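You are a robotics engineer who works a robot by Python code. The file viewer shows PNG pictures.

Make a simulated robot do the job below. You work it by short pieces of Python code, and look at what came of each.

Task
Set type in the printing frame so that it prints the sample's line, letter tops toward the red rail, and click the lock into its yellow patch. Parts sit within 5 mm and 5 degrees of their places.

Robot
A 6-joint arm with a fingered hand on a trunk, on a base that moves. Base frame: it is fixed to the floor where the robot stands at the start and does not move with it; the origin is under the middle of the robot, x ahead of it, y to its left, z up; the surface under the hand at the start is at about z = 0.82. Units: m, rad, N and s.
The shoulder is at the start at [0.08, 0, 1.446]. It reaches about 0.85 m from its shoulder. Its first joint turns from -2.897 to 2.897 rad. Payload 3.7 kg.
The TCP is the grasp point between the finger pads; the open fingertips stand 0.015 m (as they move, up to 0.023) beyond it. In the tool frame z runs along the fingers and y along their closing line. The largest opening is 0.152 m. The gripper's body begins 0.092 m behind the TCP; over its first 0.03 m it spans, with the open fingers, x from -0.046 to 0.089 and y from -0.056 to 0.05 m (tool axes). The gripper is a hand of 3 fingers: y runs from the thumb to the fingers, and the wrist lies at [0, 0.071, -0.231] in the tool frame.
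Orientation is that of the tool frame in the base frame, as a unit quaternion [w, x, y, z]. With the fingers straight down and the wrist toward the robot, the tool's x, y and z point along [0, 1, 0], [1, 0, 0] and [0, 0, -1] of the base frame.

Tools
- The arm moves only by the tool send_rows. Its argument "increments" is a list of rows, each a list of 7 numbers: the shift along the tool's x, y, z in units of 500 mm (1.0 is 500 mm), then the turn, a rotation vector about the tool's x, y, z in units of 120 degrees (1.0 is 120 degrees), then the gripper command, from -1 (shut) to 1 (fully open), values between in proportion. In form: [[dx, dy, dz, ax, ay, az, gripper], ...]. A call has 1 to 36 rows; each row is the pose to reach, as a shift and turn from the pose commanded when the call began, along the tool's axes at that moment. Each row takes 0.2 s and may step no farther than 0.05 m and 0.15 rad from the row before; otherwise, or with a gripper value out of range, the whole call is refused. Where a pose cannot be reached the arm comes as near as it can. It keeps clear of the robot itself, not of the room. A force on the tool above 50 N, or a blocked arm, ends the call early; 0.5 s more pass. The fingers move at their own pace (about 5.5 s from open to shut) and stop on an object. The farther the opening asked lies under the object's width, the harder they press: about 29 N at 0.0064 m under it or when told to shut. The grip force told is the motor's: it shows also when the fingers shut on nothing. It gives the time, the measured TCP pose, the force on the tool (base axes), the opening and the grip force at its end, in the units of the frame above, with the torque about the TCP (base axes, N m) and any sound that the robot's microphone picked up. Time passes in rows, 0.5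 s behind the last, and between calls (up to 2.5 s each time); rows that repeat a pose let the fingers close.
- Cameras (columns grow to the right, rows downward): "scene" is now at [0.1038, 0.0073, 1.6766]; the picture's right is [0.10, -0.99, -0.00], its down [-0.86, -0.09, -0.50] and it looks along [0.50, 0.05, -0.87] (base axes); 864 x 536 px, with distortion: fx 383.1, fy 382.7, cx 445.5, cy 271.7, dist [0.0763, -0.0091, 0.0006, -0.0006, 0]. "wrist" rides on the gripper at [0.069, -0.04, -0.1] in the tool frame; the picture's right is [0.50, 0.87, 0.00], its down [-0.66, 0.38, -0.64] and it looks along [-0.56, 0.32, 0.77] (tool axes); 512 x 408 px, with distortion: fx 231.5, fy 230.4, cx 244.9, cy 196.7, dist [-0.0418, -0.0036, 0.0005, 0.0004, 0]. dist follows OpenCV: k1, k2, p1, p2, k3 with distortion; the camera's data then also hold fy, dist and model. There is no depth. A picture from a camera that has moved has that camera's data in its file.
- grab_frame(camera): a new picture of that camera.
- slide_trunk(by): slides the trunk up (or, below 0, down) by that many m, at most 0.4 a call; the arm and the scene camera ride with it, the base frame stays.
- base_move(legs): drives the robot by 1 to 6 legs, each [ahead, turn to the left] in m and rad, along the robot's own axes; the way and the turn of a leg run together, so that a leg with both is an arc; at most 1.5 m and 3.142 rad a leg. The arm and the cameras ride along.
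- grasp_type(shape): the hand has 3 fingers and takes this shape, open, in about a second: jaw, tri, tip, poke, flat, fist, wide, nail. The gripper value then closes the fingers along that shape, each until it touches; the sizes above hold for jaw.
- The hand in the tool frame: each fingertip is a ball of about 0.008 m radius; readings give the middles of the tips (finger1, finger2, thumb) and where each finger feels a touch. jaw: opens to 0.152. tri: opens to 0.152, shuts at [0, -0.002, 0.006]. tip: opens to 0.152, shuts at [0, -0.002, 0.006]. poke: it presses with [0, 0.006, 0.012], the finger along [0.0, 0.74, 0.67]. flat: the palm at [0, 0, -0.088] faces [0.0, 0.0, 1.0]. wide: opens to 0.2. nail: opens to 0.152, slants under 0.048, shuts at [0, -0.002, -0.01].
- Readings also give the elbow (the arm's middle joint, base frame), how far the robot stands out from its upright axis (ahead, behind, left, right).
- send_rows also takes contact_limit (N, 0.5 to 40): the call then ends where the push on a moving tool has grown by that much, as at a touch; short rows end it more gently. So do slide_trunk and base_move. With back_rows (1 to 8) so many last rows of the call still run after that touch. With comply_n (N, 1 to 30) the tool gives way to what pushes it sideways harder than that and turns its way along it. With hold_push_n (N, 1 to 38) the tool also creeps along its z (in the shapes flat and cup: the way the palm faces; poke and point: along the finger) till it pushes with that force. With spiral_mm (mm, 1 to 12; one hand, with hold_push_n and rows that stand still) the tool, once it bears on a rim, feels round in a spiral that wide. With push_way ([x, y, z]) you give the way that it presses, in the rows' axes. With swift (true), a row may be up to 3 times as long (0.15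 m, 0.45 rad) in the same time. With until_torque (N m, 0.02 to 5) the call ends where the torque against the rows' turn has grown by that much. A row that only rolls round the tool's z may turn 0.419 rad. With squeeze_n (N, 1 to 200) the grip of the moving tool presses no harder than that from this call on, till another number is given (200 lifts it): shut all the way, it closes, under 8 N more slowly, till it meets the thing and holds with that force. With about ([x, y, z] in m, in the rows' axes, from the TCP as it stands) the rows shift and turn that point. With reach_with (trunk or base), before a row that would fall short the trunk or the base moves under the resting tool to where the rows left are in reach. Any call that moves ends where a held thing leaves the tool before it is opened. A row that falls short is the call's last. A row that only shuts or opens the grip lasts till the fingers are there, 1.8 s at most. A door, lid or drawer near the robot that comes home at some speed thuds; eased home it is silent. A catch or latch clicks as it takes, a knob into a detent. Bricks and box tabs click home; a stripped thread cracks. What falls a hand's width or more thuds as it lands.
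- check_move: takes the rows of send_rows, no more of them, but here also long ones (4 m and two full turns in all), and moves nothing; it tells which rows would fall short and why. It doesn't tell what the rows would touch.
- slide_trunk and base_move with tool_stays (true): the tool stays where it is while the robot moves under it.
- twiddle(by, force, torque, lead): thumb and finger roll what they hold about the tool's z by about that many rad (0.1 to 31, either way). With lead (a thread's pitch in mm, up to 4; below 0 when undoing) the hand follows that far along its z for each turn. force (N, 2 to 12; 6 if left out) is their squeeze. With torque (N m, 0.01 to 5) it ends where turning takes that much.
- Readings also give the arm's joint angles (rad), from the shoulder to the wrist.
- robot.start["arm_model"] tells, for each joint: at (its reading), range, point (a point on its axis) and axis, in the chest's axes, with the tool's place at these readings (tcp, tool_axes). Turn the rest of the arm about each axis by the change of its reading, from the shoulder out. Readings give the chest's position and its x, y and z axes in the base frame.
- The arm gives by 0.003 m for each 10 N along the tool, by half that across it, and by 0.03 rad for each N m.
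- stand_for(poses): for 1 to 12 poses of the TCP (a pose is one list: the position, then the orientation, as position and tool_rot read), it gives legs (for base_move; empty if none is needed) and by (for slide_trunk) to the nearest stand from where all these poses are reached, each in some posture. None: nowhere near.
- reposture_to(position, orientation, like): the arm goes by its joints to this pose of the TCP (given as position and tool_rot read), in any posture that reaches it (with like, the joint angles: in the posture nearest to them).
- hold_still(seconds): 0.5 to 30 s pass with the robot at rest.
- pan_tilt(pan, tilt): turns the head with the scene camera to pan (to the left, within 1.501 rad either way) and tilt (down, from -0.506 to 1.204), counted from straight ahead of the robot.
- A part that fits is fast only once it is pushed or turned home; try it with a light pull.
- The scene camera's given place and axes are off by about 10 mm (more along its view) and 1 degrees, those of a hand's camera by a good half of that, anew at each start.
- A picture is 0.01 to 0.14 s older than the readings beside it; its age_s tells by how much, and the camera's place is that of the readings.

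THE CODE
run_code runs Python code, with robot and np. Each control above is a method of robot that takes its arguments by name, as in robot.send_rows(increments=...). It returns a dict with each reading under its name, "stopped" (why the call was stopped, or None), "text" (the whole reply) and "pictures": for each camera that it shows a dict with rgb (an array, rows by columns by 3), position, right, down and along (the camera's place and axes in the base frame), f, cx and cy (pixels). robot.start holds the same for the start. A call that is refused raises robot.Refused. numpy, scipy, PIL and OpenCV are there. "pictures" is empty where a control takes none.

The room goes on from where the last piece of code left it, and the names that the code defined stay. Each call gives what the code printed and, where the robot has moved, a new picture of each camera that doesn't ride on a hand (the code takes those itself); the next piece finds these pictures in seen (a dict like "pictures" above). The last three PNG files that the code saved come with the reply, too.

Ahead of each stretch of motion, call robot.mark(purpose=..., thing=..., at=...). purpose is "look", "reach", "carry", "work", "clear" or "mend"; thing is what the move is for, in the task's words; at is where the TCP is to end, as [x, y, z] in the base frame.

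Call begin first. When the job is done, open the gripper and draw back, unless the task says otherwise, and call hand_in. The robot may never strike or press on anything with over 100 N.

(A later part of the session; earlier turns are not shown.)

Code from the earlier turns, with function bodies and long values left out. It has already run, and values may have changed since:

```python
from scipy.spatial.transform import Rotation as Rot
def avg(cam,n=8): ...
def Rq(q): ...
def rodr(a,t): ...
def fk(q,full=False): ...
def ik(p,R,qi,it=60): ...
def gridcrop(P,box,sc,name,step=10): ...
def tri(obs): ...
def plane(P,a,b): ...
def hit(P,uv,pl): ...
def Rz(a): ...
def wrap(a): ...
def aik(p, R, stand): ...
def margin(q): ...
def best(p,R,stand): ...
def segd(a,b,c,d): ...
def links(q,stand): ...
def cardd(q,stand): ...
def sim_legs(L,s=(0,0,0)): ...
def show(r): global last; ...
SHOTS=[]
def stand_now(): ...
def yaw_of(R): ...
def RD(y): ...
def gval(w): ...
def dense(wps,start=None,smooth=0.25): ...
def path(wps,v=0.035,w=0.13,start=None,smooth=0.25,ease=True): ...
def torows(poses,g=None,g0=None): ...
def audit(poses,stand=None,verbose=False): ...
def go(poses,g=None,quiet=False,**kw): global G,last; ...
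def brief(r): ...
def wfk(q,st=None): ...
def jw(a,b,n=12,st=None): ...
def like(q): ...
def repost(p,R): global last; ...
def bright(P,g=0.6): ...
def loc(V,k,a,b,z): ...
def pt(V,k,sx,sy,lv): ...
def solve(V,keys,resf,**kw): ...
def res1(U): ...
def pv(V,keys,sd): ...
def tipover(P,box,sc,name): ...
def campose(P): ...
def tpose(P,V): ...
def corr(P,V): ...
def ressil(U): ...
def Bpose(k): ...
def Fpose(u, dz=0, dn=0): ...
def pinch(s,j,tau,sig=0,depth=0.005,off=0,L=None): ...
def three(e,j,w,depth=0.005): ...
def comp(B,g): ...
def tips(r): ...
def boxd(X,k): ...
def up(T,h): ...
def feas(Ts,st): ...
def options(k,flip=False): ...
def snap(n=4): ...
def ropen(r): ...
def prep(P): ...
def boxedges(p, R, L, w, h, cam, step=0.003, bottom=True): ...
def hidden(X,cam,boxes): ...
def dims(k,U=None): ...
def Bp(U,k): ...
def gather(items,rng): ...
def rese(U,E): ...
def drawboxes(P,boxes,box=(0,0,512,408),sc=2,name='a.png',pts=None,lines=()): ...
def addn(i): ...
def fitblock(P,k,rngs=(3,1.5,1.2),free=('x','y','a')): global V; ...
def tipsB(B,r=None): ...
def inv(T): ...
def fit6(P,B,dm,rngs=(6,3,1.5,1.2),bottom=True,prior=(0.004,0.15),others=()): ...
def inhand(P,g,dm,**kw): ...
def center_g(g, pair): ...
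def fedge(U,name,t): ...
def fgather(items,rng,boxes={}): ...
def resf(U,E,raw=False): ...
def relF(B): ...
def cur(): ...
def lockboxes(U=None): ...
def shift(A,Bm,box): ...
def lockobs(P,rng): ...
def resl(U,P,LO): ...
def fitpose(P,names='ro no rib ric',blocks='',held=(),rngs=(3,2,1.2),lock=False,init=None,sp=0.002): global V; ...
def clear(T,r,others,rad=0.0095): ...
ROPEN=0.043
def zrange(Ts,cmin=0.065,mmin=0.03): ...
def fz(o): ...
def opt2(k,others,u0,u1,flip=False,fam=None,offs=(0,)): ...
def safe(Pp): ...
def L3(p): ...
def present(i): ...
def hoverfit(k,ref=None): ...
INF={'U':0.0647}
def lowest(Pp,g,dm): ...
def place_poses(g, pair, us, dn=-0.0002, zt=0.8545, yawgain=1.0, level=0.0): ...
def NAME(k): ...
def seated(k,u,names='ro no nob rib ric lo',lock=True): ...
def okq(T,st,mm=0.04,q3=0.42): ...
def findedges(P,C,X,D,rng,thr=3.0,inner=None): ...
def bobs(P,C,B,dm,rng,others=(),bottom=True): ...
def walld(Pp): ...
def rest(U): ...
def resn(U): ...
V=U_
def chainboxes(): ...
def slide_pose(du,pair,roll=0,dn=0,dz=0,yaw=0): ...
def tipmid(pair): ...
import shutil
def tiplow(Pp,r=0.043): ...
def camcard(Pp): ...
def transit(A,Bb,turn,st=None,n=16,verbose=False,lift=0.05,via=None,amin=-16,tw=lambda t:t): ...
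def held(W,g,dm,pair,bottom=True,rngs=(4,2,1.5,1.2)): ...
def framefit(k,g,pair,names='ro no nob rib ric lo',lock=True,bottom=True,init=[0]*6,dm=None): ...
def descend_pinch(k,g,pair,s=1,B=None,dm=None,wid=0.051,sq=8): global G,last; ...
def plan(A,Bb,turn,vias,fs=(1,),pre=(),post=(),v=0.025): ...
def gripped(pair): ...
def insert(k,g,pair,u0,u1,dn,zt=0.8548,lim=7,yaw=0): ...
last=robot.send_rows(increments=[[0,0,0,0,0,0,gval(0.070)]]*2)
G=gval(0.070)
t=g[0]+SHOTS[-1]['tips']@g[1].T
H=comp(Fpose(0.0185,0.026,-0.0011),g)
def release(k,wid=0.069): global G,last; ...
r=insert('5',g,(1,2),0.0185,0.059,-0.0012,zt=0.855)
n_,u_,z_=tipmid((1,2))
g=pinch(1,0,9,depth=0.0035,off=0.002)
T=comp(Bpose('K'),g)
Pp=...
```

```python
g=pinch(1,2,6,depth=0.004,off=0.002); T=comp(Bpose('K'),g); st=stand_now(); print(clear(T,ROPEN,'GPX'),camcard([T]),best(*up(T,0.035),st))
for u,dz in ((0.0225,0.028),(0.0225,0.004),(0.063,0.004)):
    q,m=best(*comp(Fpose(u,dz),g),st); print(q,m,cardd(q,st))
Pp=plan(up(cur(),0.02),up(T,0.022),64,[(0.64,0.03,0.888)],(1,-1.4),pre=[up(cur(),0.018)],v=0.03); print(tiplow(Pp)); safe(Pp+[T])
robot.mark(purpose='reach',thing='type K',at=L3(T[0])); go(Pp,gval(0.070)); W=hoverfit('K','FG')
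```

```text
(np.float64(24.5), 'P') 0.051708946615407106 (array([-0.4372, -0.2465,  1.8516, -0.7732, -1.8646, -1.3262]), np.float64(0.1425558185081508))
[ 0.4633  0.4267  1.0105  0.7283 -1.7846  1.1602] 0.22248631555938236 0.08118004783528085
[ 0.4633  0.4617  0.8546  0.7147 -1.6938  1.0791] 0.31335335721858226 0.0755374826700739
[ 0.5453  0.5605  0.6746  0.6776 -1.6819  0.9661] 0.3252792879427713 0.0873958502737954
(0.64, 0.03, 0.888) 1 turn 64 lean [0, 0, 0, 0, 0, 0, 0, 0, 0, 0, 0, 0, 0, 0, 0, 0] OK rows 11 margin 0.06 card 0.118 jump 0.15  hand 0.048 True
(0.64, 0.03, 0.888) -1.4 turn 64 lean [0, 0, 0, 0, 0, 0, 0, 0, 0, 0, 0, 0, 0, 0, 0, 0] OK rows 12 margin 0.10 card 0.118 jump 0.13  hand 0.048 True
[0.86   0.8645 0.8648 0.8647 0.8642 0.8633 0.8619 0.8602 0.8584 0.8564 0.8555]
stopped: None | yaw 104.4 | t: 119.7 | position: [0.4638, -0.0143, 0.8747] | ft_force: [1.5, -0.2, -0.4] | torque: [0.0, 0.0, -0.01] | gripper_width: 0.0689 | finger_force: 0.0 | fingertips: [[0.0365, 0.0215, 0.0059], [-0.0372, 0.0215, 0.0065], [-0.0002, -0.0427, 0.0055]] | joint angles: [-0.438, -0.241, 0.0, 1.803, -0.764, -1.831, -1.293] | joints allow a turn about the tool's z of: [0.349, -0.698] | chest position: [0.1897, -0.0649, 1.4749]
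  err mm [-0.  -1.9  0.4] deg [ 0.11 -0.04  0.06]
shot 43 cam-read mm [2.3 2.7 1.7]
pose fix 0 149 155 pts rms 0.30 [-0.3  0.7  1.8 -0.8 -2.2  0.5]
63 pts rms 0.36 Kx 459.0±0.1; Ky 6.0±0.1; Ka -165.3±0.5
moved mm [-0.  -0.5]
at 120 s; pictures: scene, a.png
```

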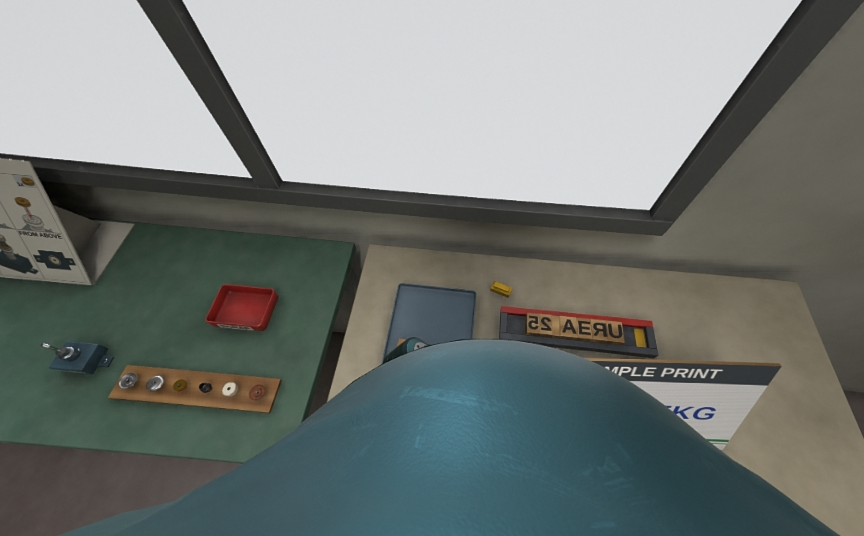

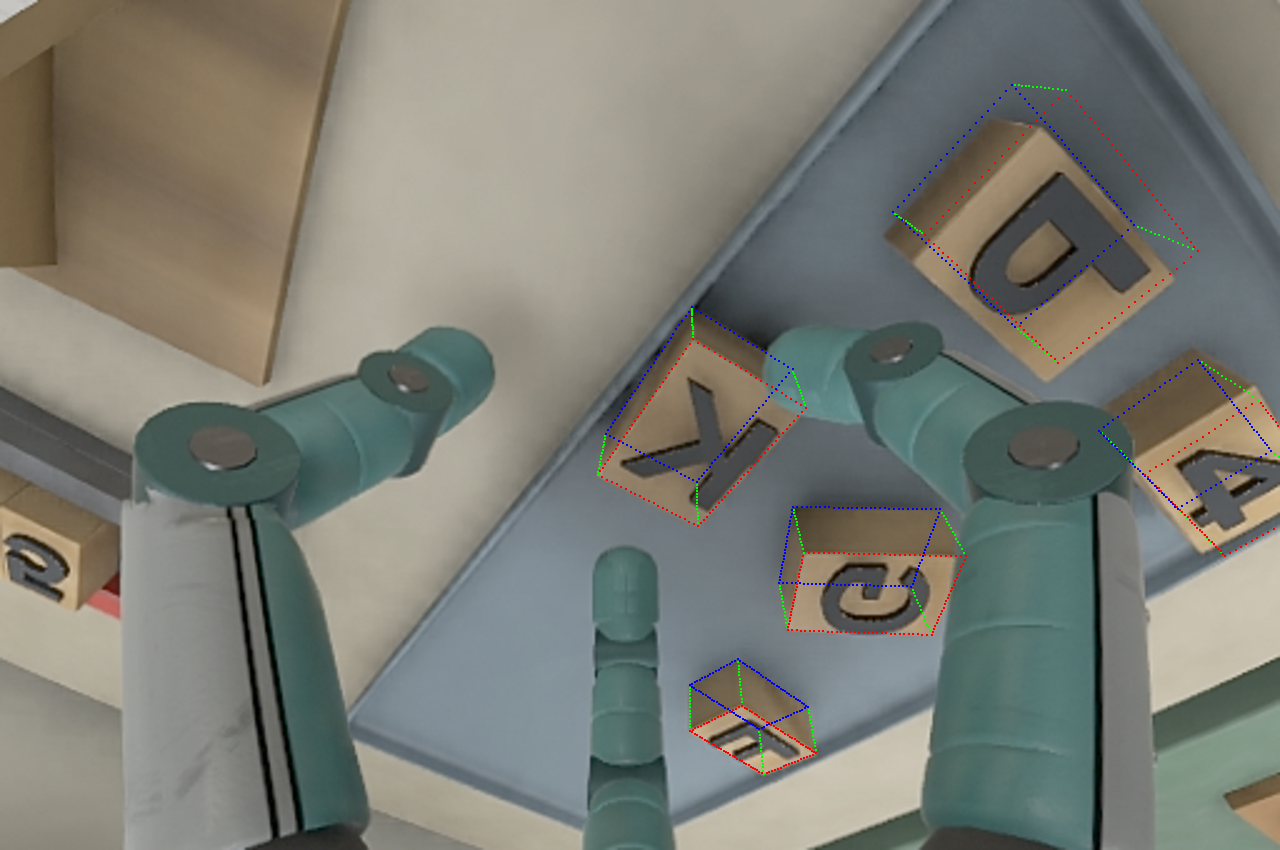

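```python
g=descend_pinch('K',pinch(1,2,7,depth=0.004,off=0.001),(0,1))
t=g[0]+SHOTS[-1]['tips']@g[1].T
H=comp(Fpose(0.0225,0.028,-0.0005),g)
Pp=plan(up(cur(),0.034),H,-185,[(0.74,0.08,0.892),(0.80,0.08,0.892),(0.84,0.08,0.892)],(1,1.3,1.6),pre=[up(cur(),0.03)],v=0.028); print(lowest(Pp,g,dims('K'))); safe(Pp)
```

```text
stopped: None | yaw 104.8 | t: 121.3 | position: [0.4642, -0.0111, 0.8508] | ft_force: [-0.5, -0.3, -0.2] | torque: [0.01, 0.01, 0.01] | gripper_width: 0.0689 | finger_force: 0.1 | fingertips: [[0.0365, 0.0215, 0.0059], [-0.0372, 0.0215, 0.0065], [-0.0002, -0.0427, 0.0055]] | joint angles: [-0.454, -0.218, 0.0, 1.684, -0.757, -1.778, -1.23] | joints allow a turn about the tool's z of: [0.349, -0.698] | chest position: [0.19, -0.0645, 1.4749]
  err mm [ 0.6  0.7 -1.8] deg [0.22 0.59 0.04]
[[35.9, -2.8, -5.6], [-37.8, -2.8, -6.9], [-0.9, 60.9, 1.9]]
stopped: None | yaw 104.9 | t: 122.8 | position: [0.4641, -0.0111, 0.8513] | ft_force: [-0.5, 0.6, 0.6] | mean force: [-0.08, 0.05, 0.24] | torque: [0.0, 0.0, -0.01] | gripper_width: 0.052 | finger_force: 0.1 | fingertips: [[0.0323, 0.0183, 0.0071], [-0.0322, 0.018, 0.007], [-0.001, -0.0341, 0.0059]] | touch: [[0.025, 0.0184, 0.0075], [-0.0246, 0.0181, 0.0073], -] | joint angles: [-0.454, -0.218, 0.0, 1.686, -0.757, -1.778, -1.23] | joints allow a turn about the tool's z of: [0.349, -0.698] | chest position: [0.1898, -0.0647, 1.4749]
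shot 44 cam-read mm [ 0.5  1.5 -0. ]
pose fix 0 130 136 pts rms 0.27 [-0.2 -0.6  0.8  1.  -1.6 -1.1]
fit6 54 pts rms 0.27 d mm [ 0.  -1.   0.5] deg [-0.8 -0.   0.2] sd [0.2 0.2 0.5] [0.5 0.2 0.4]
[[32.2, -0.1, -5.8], [-32.3, 0.4, -6.0], [-0.9, 51.8, 1.9]]
(0.74, 0.08, 0.892) 1 turn -185 lean [7, 14, 22, 28, 32, 34, 35, 35, 34, 32, 28, 21, 15, 10, 5, 0] OK rows 29 margin 0.04 card 0.080 jump 0.11  hand 0.050 True
(0.74, 0.08, 0.892) 1.3 turn -185 lean [4, 8, 13, 18, 23, 28, 31, 33, 34, 34, 32, 28, 20, 13, 6, 0] OK rows 30 margin 0.04 card 0.080 jump 0.10  hand 0.051 True
(0.74, 0.08, 0.892) 1.6 turn -185 lean [3, 6, 9, 12, 15, 19, 24, 29, 32, 33, 33, 31, 26, 17, 8, 0] OK rows 30 margin 0.04 card 0.080 jump 0.11  hand 0.051 True
(0.8, 0.08, 0.892) 1 turn -185 lean [6, 13, 20, 26, 30, 32, 33, 32, 30, 27, 21, 16, 12, 8, 4, 0] OK rows 29 margin 0.04 card 0.080 jump 0.11  hand 0.050 True
(0.8, 0.08, 0.892) 1.3 turn -185 lean [3, 6, 10, 14, 19, 24, 28, 30, 30, 30, 27, 21, 15, 10, 5, 0] OK rows 30 margin 0.04 card 0.080 jump 0.11  hand 0.050 True
(0.8, 0.08, 0.892) 1.6 turn -185 lean [0, 1, 2, 3, 4, 5, 6, 7, 8, 10, 10, 9, 7, 4, 2, 0] OK rows 30 margin 0.04 card 0.080 jump 0.13  hand 0.051 True
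(0.84, 0.08, 0.892) 1 turn -185 lean [6, 12, 19, 24, 28, 30, 30, 29, 24, 19, 15, 12, 9, 6, 3, 0] OK rows 29 margin 0.04 card 0.080 jump 0.12  hand 0.050 True
(0.84, 0.08, 0.892) 1.3 turn -185 lean [1, 3, 5, 7, 0, 3, 6, 10, 12, 13, 13, 11, 8, 5, 2, 0] OK rows 30 margin 0.02 card 0.080 jump 0.28  hand 0.050 False
(0.84, 0.08, 0.892) 1.6 turn -185 lean [1, 2, 3, 4, 5, 6, 7, 9, 11, 13, 13, 12, 10, 6, 3, 0] OK rows 30 margin 0.09 card 0.080 jump 0.15  hand 0.051 True
[0.8405 0.8571 0.8601 0.861  0.8617 0.8626 0.8634 0.8642 0.8648 0.8655 0.8662 0.8669 0.8676 0.8684 0.8695 0.8707 0.8711 0.8709 0.8699 0.8689 0.8676 0.8665 0.8652 0.864
 0.863  0.8622 0.8615 0.8608 0.8602 0.8599]
would fall short: row 29, 30 (row 29: the arm is stretched; short by 0.008 m and 5.533 rad; another posture of the arm reaches the last pose; with reach_with the robot looks for a place from which the rows are in reach)
fingertips at the last pose, as now bent (base frame): [[0.699, -0.082, 0.877], [0.636, -0.092, 0.877], [0.659, -0.036, 0.885]]
Traceback (most recent call last):
  File "code75", line 5, in <module>
    Pp=plan(up(cur(),0.034),H,-185,[(0.74,0.08,0.892),(0.80,0.08,0.892),(0.84,0.08,0.892)],(1,1.3,1.6),pre=[up(cur(),0.03)],v=0.028); print(lowest(Pp,g,dims('K'))); safe(Pp)
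                                                                                                                                                                     ~~~~^^^^
  File "code38", line 5, in safe
    if 'would fall short' in c['text']: print(c['text']); raise RuntimeError('falls short')
                                                          ^^^^^^^^^^^^^^^^^^^^^^^^^^^^^^^^^
RuntimeError: falls short
at 123 s; pictures: scene, a.png
```

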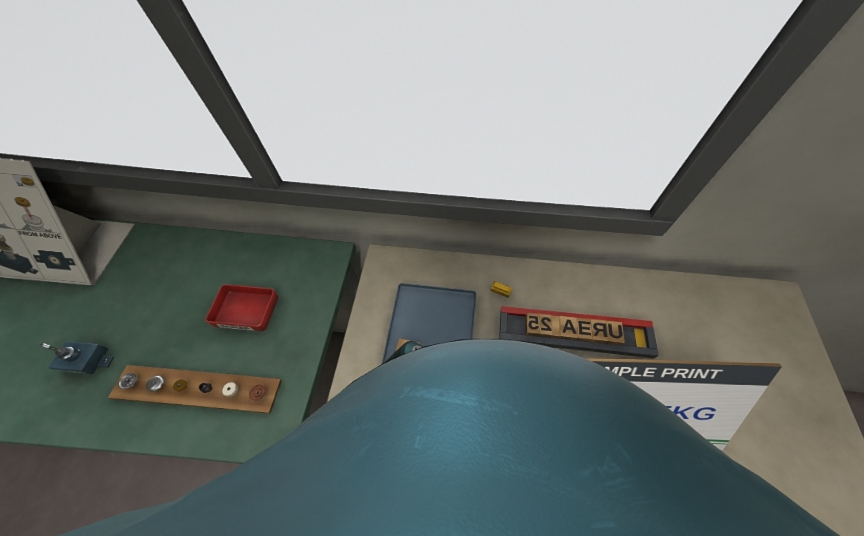

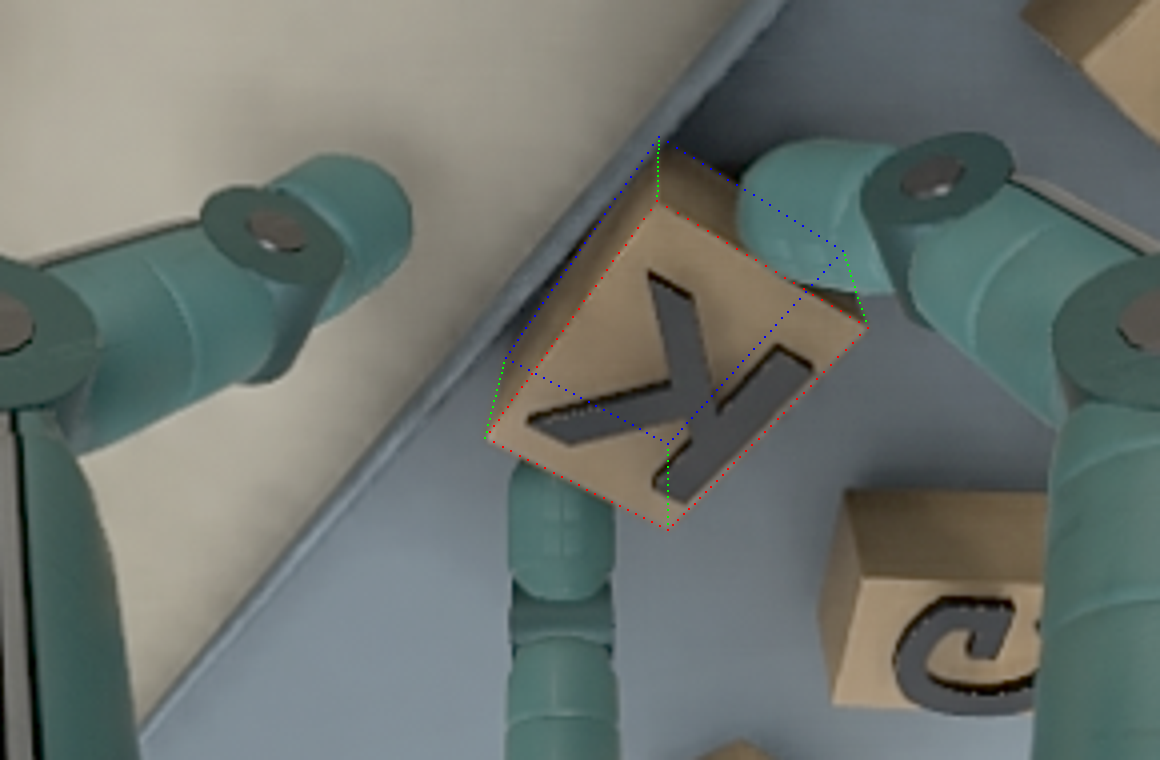

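```python
def torows(poses,g=None,g0=None):
    p0,R0=cur(); n=len(poses); g0=G if g0 is None else g0
    gs=[g0]*n if g is None else (list(g) if hasattr(g,'__len__') else [g]*n); out=[]; pv_=np.zeros(3)
    for (p,R),gg in zip(poses,gs):
        v=Rot.from_matrix(R0.T@R).as_rotvec(); a=np.linalg.norm(v)
        if a>1:
            v2=v*(a-2*np.pi)/a
            if np.linalg.norm(v2-pv_)<np.linalg.norm(v-pv_): v=v2
        pv_=v; out.append([float(x) for x in np.r_[R0.T@(p-p0)/0.5,v/np.radians(120),gg]])
    return out
safe(Pp)
robot.mark(purpose='carry',thing='type K',at=L3(comp(Fpose(0.063,0.005),g)[0]))
Pp=[up(cur(),0.002)]+Pp; go(Pp,gval(0.0478),squeeze_n=10)
g,W=framefit('K',g,(0,1),names='ro no lo nib nic',lock=False)
```

```text
stopped: None | yaw 279.3 | t: 129.5 | position: [0.6647, -0.0699, 0.8863] | ft_force: [-0.6, -0.9, 0.3] | torque: [0.01, 0.02, 0.01] | gripper_width: 0.0486 | finger_force: 0.0 | fingertips: [[0.0306, 0.0169, 0.0065], [-0.0295, 0.0168, 0.0072], [0.0002, -0.0323, 0.0057]] | touch: [[0.0246, 0.0166, 0.0057], [-0.0245, 0.0166, 0.007], -] | joint angles: [0.478, 0.431, 0.0, 0.991, 0.747, -1.78, 1.143] | joints allow a turn about the tool's z of: [1.745, -4.189] | chest position: [0.1901, -0.0646, 1.4749]
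  err mm [ 0.8  0.7 -0.2] deg [-0.14 -0.35 -0.29]
shot 45 cam-read mm [-1.   0.8 -1.1]
pose fix 31 0 37 pts rms 0.19 [ 0.3 -0.6 -0.4  0.1 -0.1 -0.8]
fit6 56 pts rms 0.32 d mm [-0.2  1.2  1.2] deg [ 0.9 -0.   0.4] sd [0.3 0.2 0.5] [0.5 0.2 0.3]
[[30.2, -0.3, -6.3], [-29.9, 0.5, -7.2], [0.3, 48.8, -0.0]]
in frame: n 0.8 u 21.4 dz 28.6 rot [ 0.7 -0.4  0.1]
tips mid n,u [ 1.  21.2] z [0.8777 0.8763]
at 130 s; pictures: scene, a.png
```

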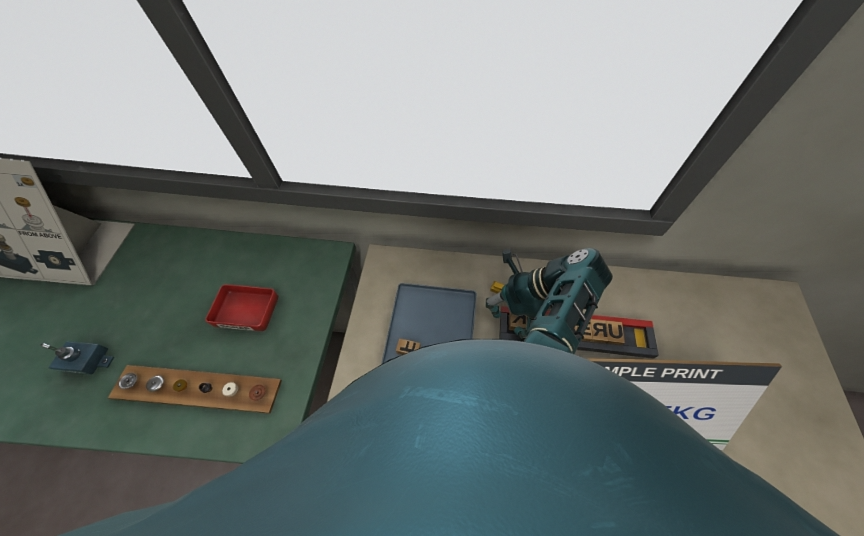

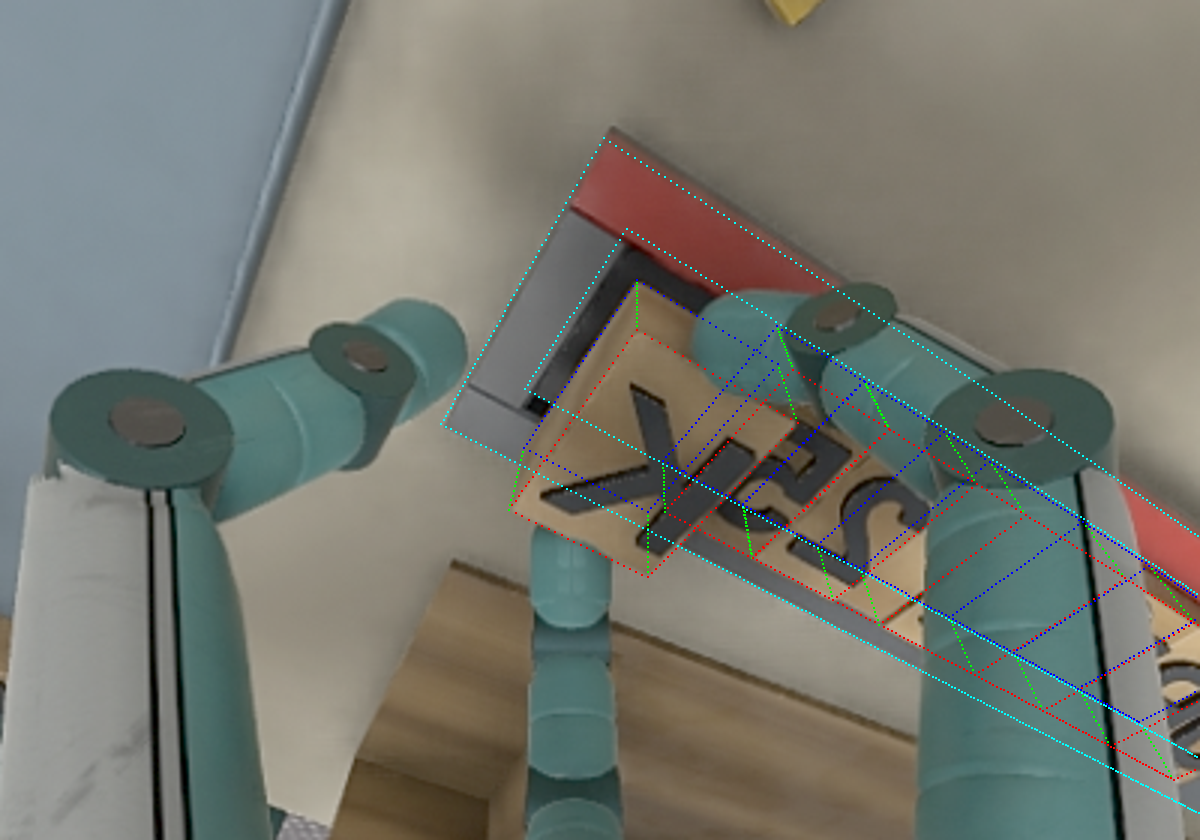

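```python
r=insert('K',g,(0,1),0.0222,0.0612,-0.0003,zt=0.8548); n_,u_,z_=tipmid((0,1))
if not r['stopped'] and z_<0.8575:
    release('K',0.070); seated('K',0.0608,names='ro no lo nib nic',lock=False)
else: g,W=framefit('K',g,(0,1),names='ro no lo nib nic',lock=False,bottom=False)
```

```text
tips mid n,u [ 1.  21.2] z [0.8777 0.8763]
in frame: n 0.9 u 21.2 dz 16.6 rot [ 0.7 -0.4  0.1]
rows 14 margin 0.23 card 0.074 jump 0.03
[ 0.557   0.5546  0.6787  0.6976 -1.6885  0.9578]
stopped: None | yaw 279.5 | t: 132.6 | position: [0.6697, -0.1102, 0.8643] | ft_force: [1.7, 2.0, 0.0] | torque: [0.03, -0.01, 0.02] | gripper_width: 0.0484 | finger_force: 0.0 | fingertips: [[0.0306, 0.0169, 0.0065], [-0.0309, 0.0167, 0.0063], [0.0002, -0.0323, 0.0057]] | touch: [[0.0245, 0.0171, 0.0062], [-0.0253, 0.0171, 0.0057], -] | joint angles: [0.56, 0.564, 0.0, 0.663, 0.695, -1.688, 0.949] | joints allow a turn about the tool's z of: [1.745, -0.349] | chest position: [0.1888, -0.063, 1.4767]
  err mm [-0.7 -0.1  0.6] deg [-0.    0.    0.16]
tips mid n,u [-1.7 61.1] z [0.8561 0.8556]
stopped: None | yaw 279.5 | t: 135.8 | position: [0.6697, -0.1093, 0.8656] | ft_force: [0.9, 0.7, 0.2] | mean force: [0.45, 0.44, -0.25] | torque: [0.01, -0.02, -0.01] | gripper_width: 0.0686 | finger_force: 0.0 | fingertips: [[0.037, 0.0212, 0.0056], [-0.0368, 0.0207, 0.0062], [0.0004, -0.043, 0.0058]] | joint angles: [0.559, 0.562, 0.0, 0.668, 0.695, -1.691, 0.953] | joints allow a turn about the tool's z of: [1.745, -0.349] | chest position: [0.1885, -0.0631, 1.4767]
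shot 46 cam-read mm [ 0.6  0.8 -2.1]
pose fix 41 0 47 pts rms 0.42 [-1.4  0.1 -4.7 -0.5 -1.3 -0.5]
fit6 53 pts rms 0.32 d mm [-1.   0.5  0. ] deg [-0.8 -1.9  0.3] sd [0.4 0.3 0.7] [1.  0.7 0.4]
in frame: n -1.0 u 60.3 dz 1.0 rot [-0.8 -1.9  0.3]
{'U': 273.6, 'R': 239.4, 'E': 207.3, 'S': 144.5, 'A': 172.6, '2': 121.5, '5': 92.9, 'K': np.float64(60.3)}
at 136 s; pictures: scene, a.png
```

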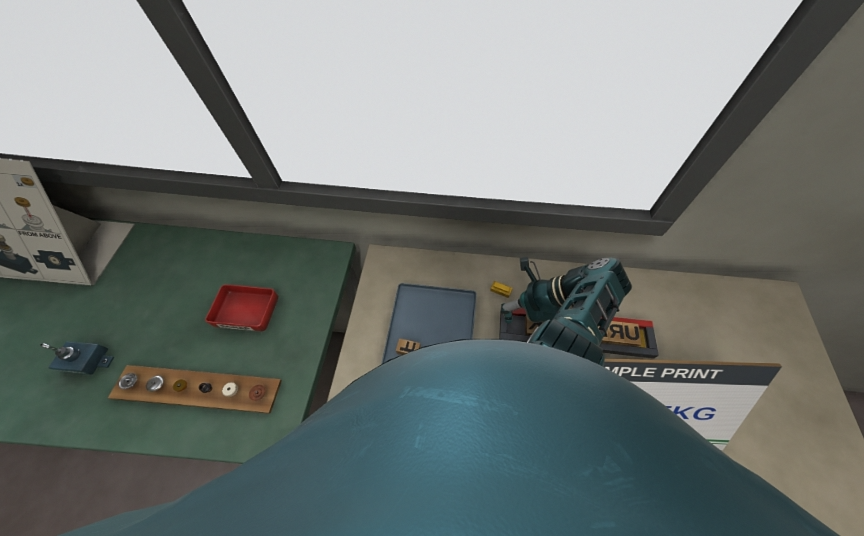

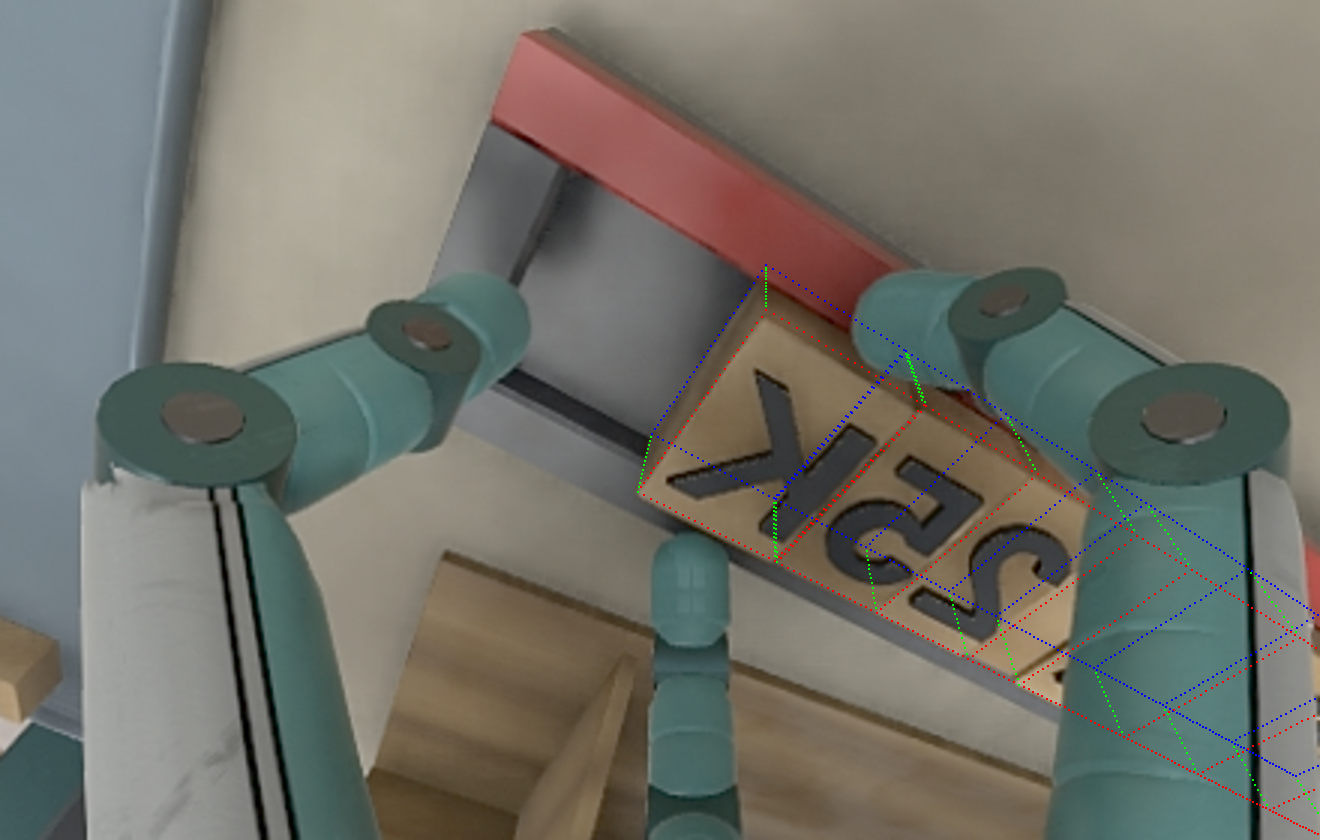

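```python
W=SHOTS[-1]; fitpose(W,'ro no lo nib nic',held=chainboxes(),init=[0,0,-0.0015,0,0,0],rngs=(1.5,1.2,1.2),sp=0.001)
B,uv=fit6(W,Fpose(0.0605),dims('K'),rngs=(3,1.5,1.2),bottom=False,prior=(np.array([0.001,0.004,0.0005]),0.01)); INF['K']=-relF(B)[1]
st=stand_now()
for tau in (0,2,4):
    g=pinch(1,1,tau,depth=0.0035,off=0.001); Tp=comp(Fpose(0.0215,0.004),g); q,m=best(*Tp,st); print(tau,q,m,cardd(q,st),camcard([Tp]),best(*up(comp(Bpose('G'),g),0.034),st))
g=pinch(1,1,1,depth=0.0035,off=0.001); T=comp(Bpose('G'),g); V.update(Px=0.369,Py=0.027); print(clear(T,ROPEN,'FPX'),camcard([T]))
Pp=plan(up(cur(),0.02),up(T,0.022),8,[(0.68,0.08,0.888)],(1,),pre=[up(cur(),0.018)],v=0.03); print(tiplow(Pp)); safe(Pp+[T])
robot.mark(purpose='reach',thing='type G',at=L3(T[0])); go(Pp,gval(0.070)); W=hoverfit('G','F')
```

```text
pose fix 47 0 53 pts rms 0.31 [ 1.3 -0.2 -1.3  0.3 -1.3 -0.9]
fit6 48 pts rms 0.32 d mm [-0.2 -1.4  0.6] deg [-0.3  0.3 -0.1] sd [0.2 0.2 0.4] [0.5 0.4 0.3]
in frame: n -0.2 u 61.9 dz 0.6 rot [-0.3  0.3 -0.1]
0 [ 0.177   0.1069  1.4103 -0.3059 -0.8763 -2.6549] 0.34711861732754024 0.08044614308552424 0.082005042151148 (array([-0.0886, -0.2747,  1.8899,  0.699 , -1.6174,  1.5844]), np.float64(0.3897198087243883))
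2 [ 0.2017  0.1102  1.4128 -0.2491 -0.8802 -2.6919] 0.31004848080567493 0.07633189553331181 0.0806786027454872 (array([-0.1089, -0.2543,  1.8804,  0.6826, -1.6366,  1.6254]), np.float64(0.370514309306329))
4 [ 0.2263  0.1143  1.413  -0.1931 -0.8853 -2.7281] 0.2739022645574014 0.07242404688230239 0.07967003353456077 (array([-0.128 , -0.2334,  1.8688,  0.6673, -1.6564,  1.6644]), np.float64(0.35076143152342154))
(np.float64(19.3), 'P') 0.12753287861380208
(0.68, 0.08, 0.888) 1 turn 8 lean [0, 0, 0, 0, 0, 0, 0, 0, 0, 0, 0, 0, 0, 0, 0, 0] OK rows 13 margin 0.25 card 0.079 jump 0.12  hand 0.091 True
[0.8609 0.8655 0.8661 0.8664 0.8663 0.8657 0.8647 0.8634 0.862  0.8604 0.8588 0.8571 0.8563]
stopped: None | yaw 287.1 | t: 138.9 | position: [0.4406, 0.0759, 0.8739] | ft_force: [0.3, -0.6, 0.4] | torque: [0.0, 0.0, 0.04] | gripper_width: 0.0686 | finger_force: 0.1 | fingertips: [[0.0365, 0.021, 0.0065], [-0.0368, 0.0207, 0.0062], [0.0004, -0.043, 0.0058]] | joint angles: [-0.099, -0.269, 0.0, 1.852, 0.688, -1.6, 1.583] | joints allow a turn about the tool's z of: [0.524, -0.698] | chest position: [0.1887, -0.063, 1.4767]
  err mm [-1.8 -0.5  0.7] deg [-0.21  0.22 -0.02]
shot 47 cam-read mm [-1.3 -0.  -0.8]
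pose fix 0 0 6 pts rms 0.00 [0. 0. 0. 0. 0. 0.]
76 pts rms 0.30 Gx 455.6±0.1; Gy 90.5±0.1; Ga 137.2±0.3
moved mm [0.2 0.1]
at 139 s; pictures: scene, a.png
```

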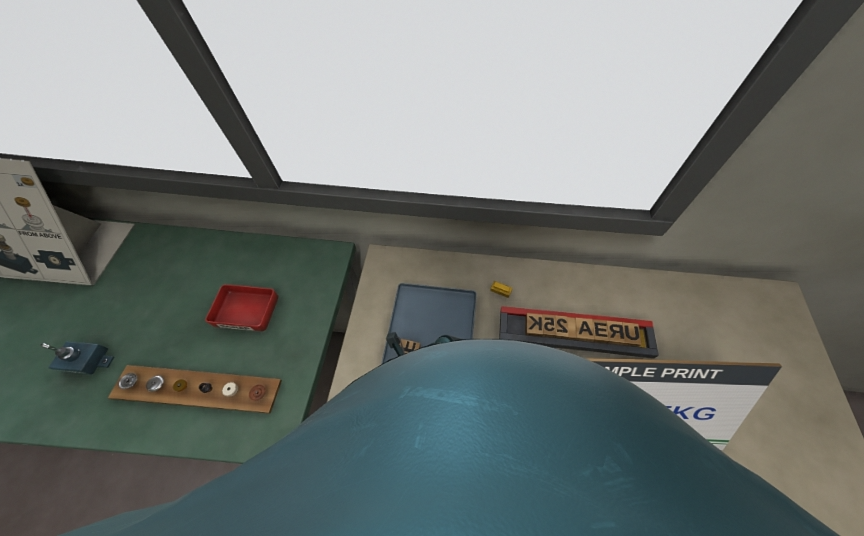

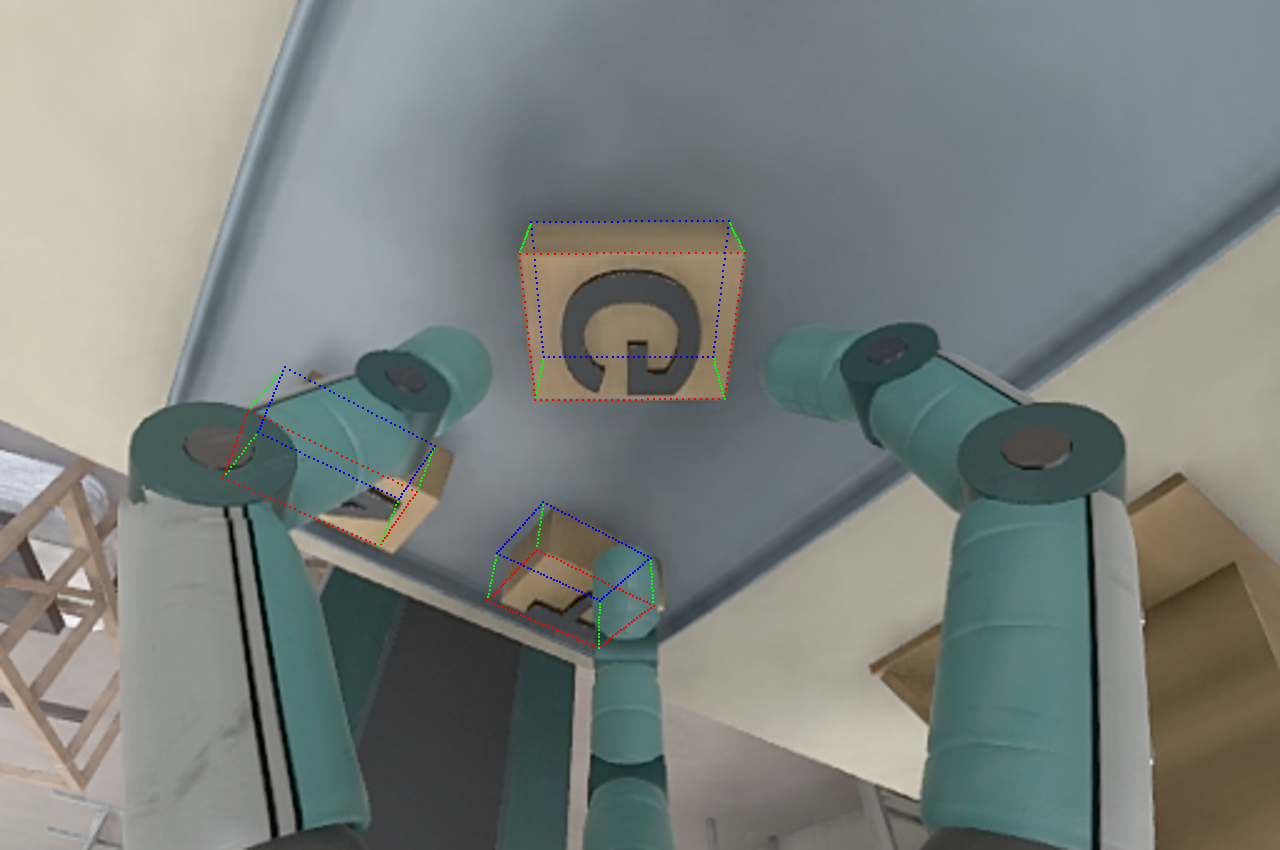

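```python
S5=avg('scene')
g=descend_pinch('G',pinch(1,1,1,depth=0.0035,off=0.001),(0,2)); shutil.copy('a.png','b.png')
t=g[0]+SHOTS[-1]['tips']@g[1].T
H=comp(Fpose(0.0213,0.028,-0.0005),g)
def plan2(A,Bb,turn,vias,tws,pre=(),post=(),v=0.028,n=24):
    import io,contextlib
    res=[]
    for via in vias:
        for kn in tws:
            tw=lambda t,kn=kn:np.interp(t,[0]+[k[0] for k in kn]+[1],[0]+[k[1] for k in kn]+[1]); b=io.StringIO()
            with contextlib.redirect_stdout(b):
                wp=transit(A,Bb,turn,via=via,tw=tw,n=n); Pp=path(list(pre)+wp[1:]+list(post),v=v,smooth=0.4); m=audit(Pp)
            cc=camcard(Pp); ok=m[0]>0.025 and m[1]>0.07 and cc>0.025 and walld(Pp)>0.08 and m[2]<0.3
            print(via,kn,b.getvalue().replace('\n',' '),'hand %.3f'%cc,ok)
            if ok: res.append((len(Pp)+0.15*max(np.degrees(np.arccos(-R[2,2])) for p,R in Pp),len(res),Pp))
    return min(res)[2]
Pp=plan2(up(cur(),0.034),H,232,[(0.72,0.08,0.89),(0.77,0.08,0.89)],[[(0.7,0.25)],[(0.8,0.3)],[(0.6,0.12),(0.8,0.4)]],pre=[up(cur(),0.032)]); print(lowest(Pp,g,dims('G'))); safe(Pp)
```

```text
stopped: None | yaw 287.1 | t: 140.4 | position: [0.4439, 0.0761, 0.8513] | ft_force: [-0.2, 0.4, 0.4] | torque: [-0.02, 0.04, -0.02] | gripper_width: 0.0686 | finger_force: 0.0 | fingertips: [[0.0365, 0.021, 0.0065], [-0.0368, 0.0207, 0.0062], [0.0004, -0.043, 0.0058]] | joint angles: [-0.098, -0.25, 0.0, 1.751, 0.689, -1.538, 1.529] | joints allow a turn about the tool's z of: [0.698, -0.873] | chest position: [0.1884, -0.0631, 1.4767]
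  err mm [ 1.3 -0.4  0.1] deg [-0.1   0.24 -0.03]
[[-37.6, -2.4, -4.1], [-0.7, 60.9, -2.4], [35.8, -3.2, -3.3]]
stopped: None | yaw 287.1 | t: 141.9 | position: [0.4438, 0.0761, 0.8513] | ft_force: [0.1, 0.2, -0.4] | mean force: [0.21, -0.12, -0.27] | torque: [0.02, 0.02, 0.0] | gripper_width: 0.0518 | finger_force: 2.4 | fingertips: [[0.0314, 0.0192, 0.0061], [-0.021, 0.0119, 0.0039], [-0.0001, -0.0358, 0.0053]] | touch: [[0.0286, 0.0131, 0.0065], -, [0.0029, -0.0309, 0.0065]] | joint angles: [-0.098, -0.25, 0.0, 1.751, 0.689, -1.538, 1.531] | joints allow a turn about the tool's z of: [0.698, -0.873] | chest position: [0.1884, -0.0631, 1.4767]
shot 48 cam-read mm [-1.4  0.4 -0.6]
pose fix 0 0 6 pts rms 0.00 [0. 0. 0. 0. 0. 0.]
fit6 64 pts rms 0.33 d mm [ 0.7 -0.8  0.2] deg [ 1.  -0.  -0.1] sd [0.1 0.2 0.4] [0.4 0.2 0.3]
[[-32.4, -0.1, -3.8], [0.1, 41.6, -1.4], [31.0, -0.3, -2.9]]
(0.72, 0.08, 0.89) [(0.7, 0.25)] turn 233 lean [0, 0, 1, 2, 3, 4, 5, 6, 7, 8, 10, 12, 14, 16, 18, 20, 22, 23, 18, 14, 10, 6, 3, 0] OK rows 36 margin 0.04 card 0.090 jump 0.19  hand 0.068 True
(0.72, 0.08, 0.89) [(0.8, 0.3)] turn 233 lean [0, 1, 2, 3, 4, 5, 6, 7, 8, 10, 12, 14, 16, 18, 19, 20, 21, 22, 23, 20, 15, 10, 5, 0] OK rows 36 margin 0.03 card 0.090 jump 0.18  hand 0.062 True
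(0.72, 0.08, 0.89) [(0.6, 0.12), (0.8, 0.4)] turn 233 lean [0, 0, 0, 0, 0, 0, 0, 0, 0, 0, 0, 0, 0, 0, 0, 0, -1, -1, 0, 0, 0, 0, 0, 0] OK rows 38 margin 0.04 card 0.090 jump 0.18  hand 0.078 True
(0.77, 0.08, 0.89) [(0.7, 0.25)] turn 233 lean [0, 0, 0, 0, 0, 0, 0, 0, 0, 0, 0, 0, 0, 0, 0, 1, 2, 2, 1, 0, 0, 0, 0, 0] OK rows 36 margin 0.07 card 0.090 jump 0.21  hand 0.081 True
(0.77, 0.08, 0.89) [(0.8, 0.3)] turn 233 lean [0, 0, 0, 0, 0, 0, 0, 0, 0, 0, 0, 0, 0, 0, 0, 1, 1, 2, 2, 1, 0, 0, 0, 0] OK rows 36 margin 0.06 card 0.090 jump 0.21  hand 0.081 True
(0.77, 0.08, 0.89) [(0.6, 0.12), (0.8, 0.4)] turn 233 lean [0, 0, 0, 0, 0, 0, 0, 0, 0, 0, 0, 0, 0, 0, 0, 1, 2, 2, 1, 0, 0, 0, 0, 0] OK rows 39 margin 0.13 card 0.090 jump 0.19  hand 0.081 True
[0.8403 0.8584 0.8597 0.8601 0.8604 0.8608 0.8611 0.8614 0.8616 0.8616 0.8616 0.8617 0.8616 0.8613 0.8612 0.861  0.8609 0.8609 0.8608 0.8607 0.8607 0.8606 0.8606 0.8605
 0.8605 0.8604 0.8604 0.8603 0.8603 0.8602 0.8602 0.8601 0.8601 0.86   0.86   0.8599]
at 142 s; pictures: scene, a.png, b.png
```

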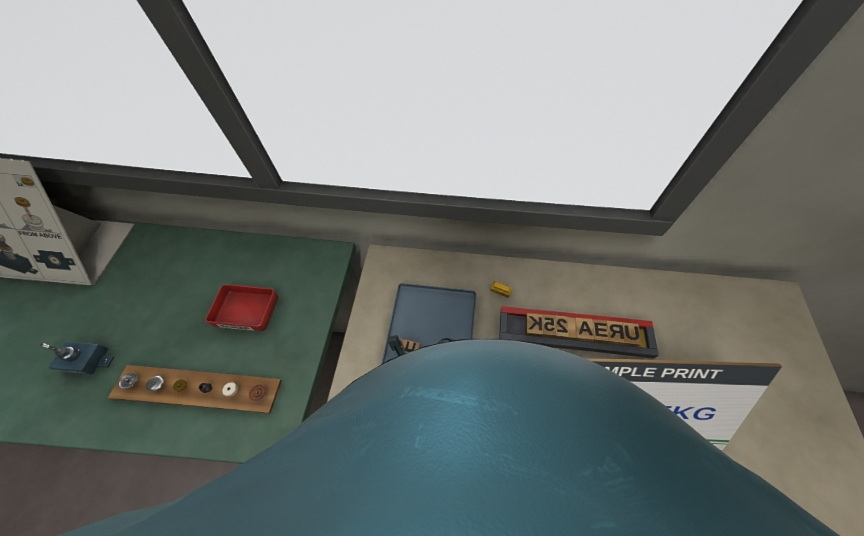

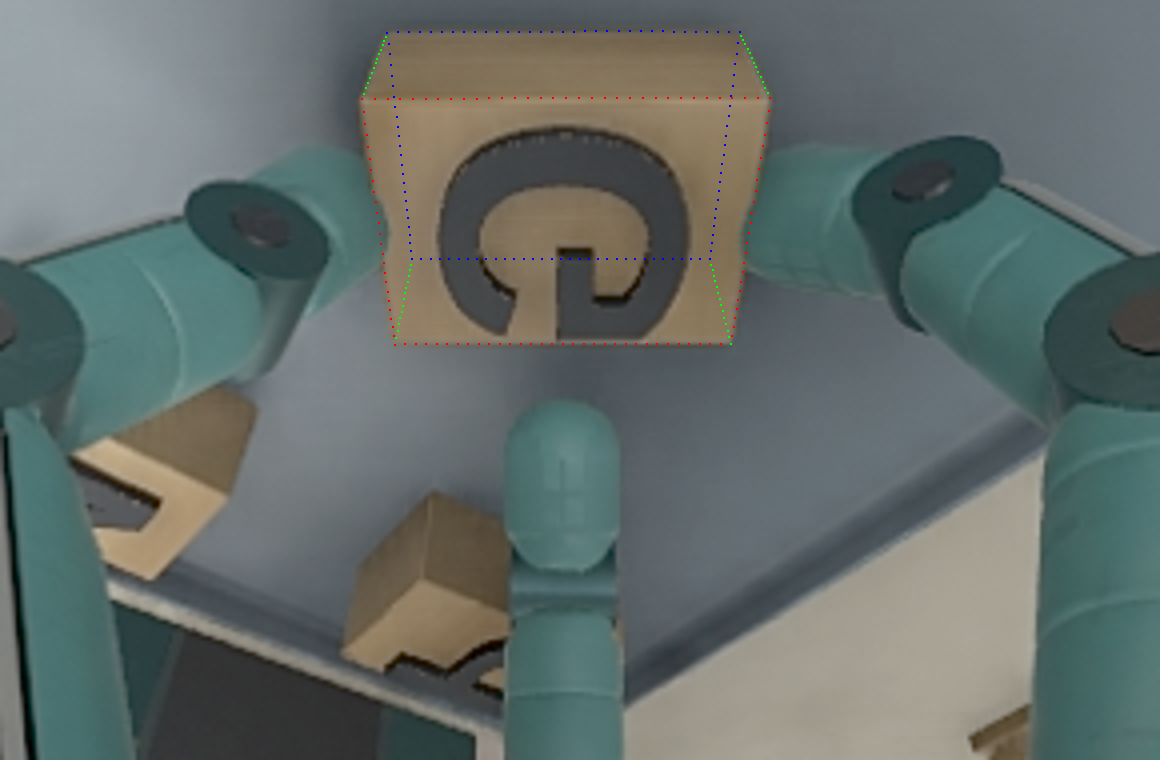

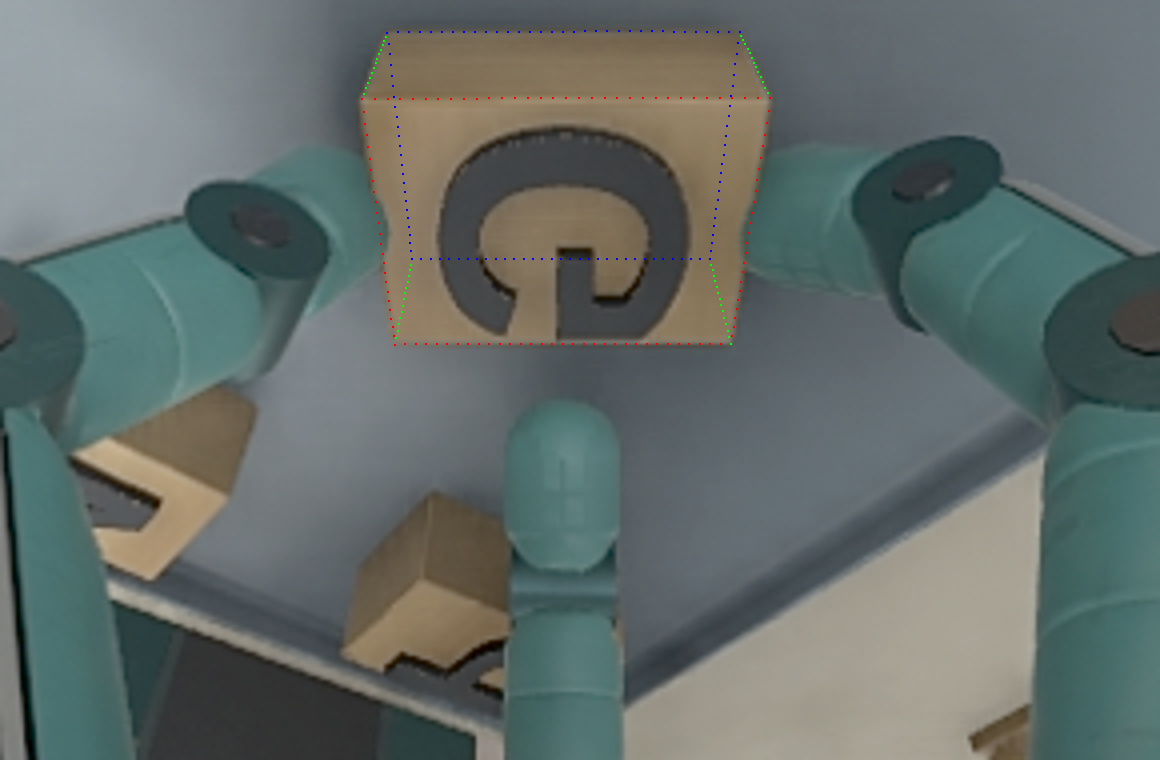

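```python
robot.mark(purpose='carry',thing='type G',at=L3(comp(Fpose(0.0213,0.004),g)[0]))
go(Pp,gval(0.0478),squeeze_n=10)
g,W=framefit('G',g,(0,2),names='ro no lo lic',lock=False)
Bk,uv=fit6(W,Fpose(INF['K']),dims('K'),rngs=(3,1.5,1.2),bottom=False,prior=(np.array([0.001,0.004,0.0005]),0.01),others=[(comp(cur(),inv(g)),dims('G'))]); relF(Bk)
```

```text
stopped: None | yaw 160.0 | t: 149.7 | position: [0.663, -0.0693, 0.8862] | ft_force: [0.5, 0.0, 0.0] | torque: [0.06, -0.02, 0.04] | gripper_width: 0.0515 | finger_force: 10.6 | fingertips: [[0.0304, 0.0182, 0.0057], [-0.017, 0.0093, 0.0013], [0.0008, -0.0351, 0.0057]] | touch: [[0.0273, 0.0135, 0.0055], -, [0.0032, -0.0303, 0.0063]] | joint angles: [0.187, 0.087, 0.0, 1.534, -0.267, -0.969, -2.707] | joints allow a turn about the tool's z of: [2.443, -0.175] | chest position: [0.1885, -0.063, 1.4767]
  err mm [-0.7 -0.1  0.7] deg [ 0.19 -0.2   0.16]
shot 49 cam-read mm [ 0.5  3.  -0.8]
pose fix 18 0 24 pts rms 0.30 [ 0.6  0.1 -1.2  0.5 -0.1  0.5]
fit6 65 pts rms 0.29 d mm [0.3 0.  0.7] deg [-0.2 -0.   0.5] sd [0.1 0.2 0.4] [0.4 0.2 0.3]
[[-30.8, 0.5, -4.2], [0.9, 36.8, 0.5], [30.1, -1.0, -4.1]]
in frame: n -0.7 u 21.2 dz 28.2 rot [ 0.  -0.2  0.7]
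tips mid n,u [-1.  21.5] z [0.879  0.8793]
fit6 42 pts rms 0.31 d mm [-0.5 -0.7 -0.1] deg [-0.  -0.   0.1] sd [0.1 0.2 0.4] [0.6 0.6 0.3]
in frame: n -0.5 u 62.6 dz -0.1 rot [-0.  -0.   0.1]
at 150 s; pictures: scene, a.png
```

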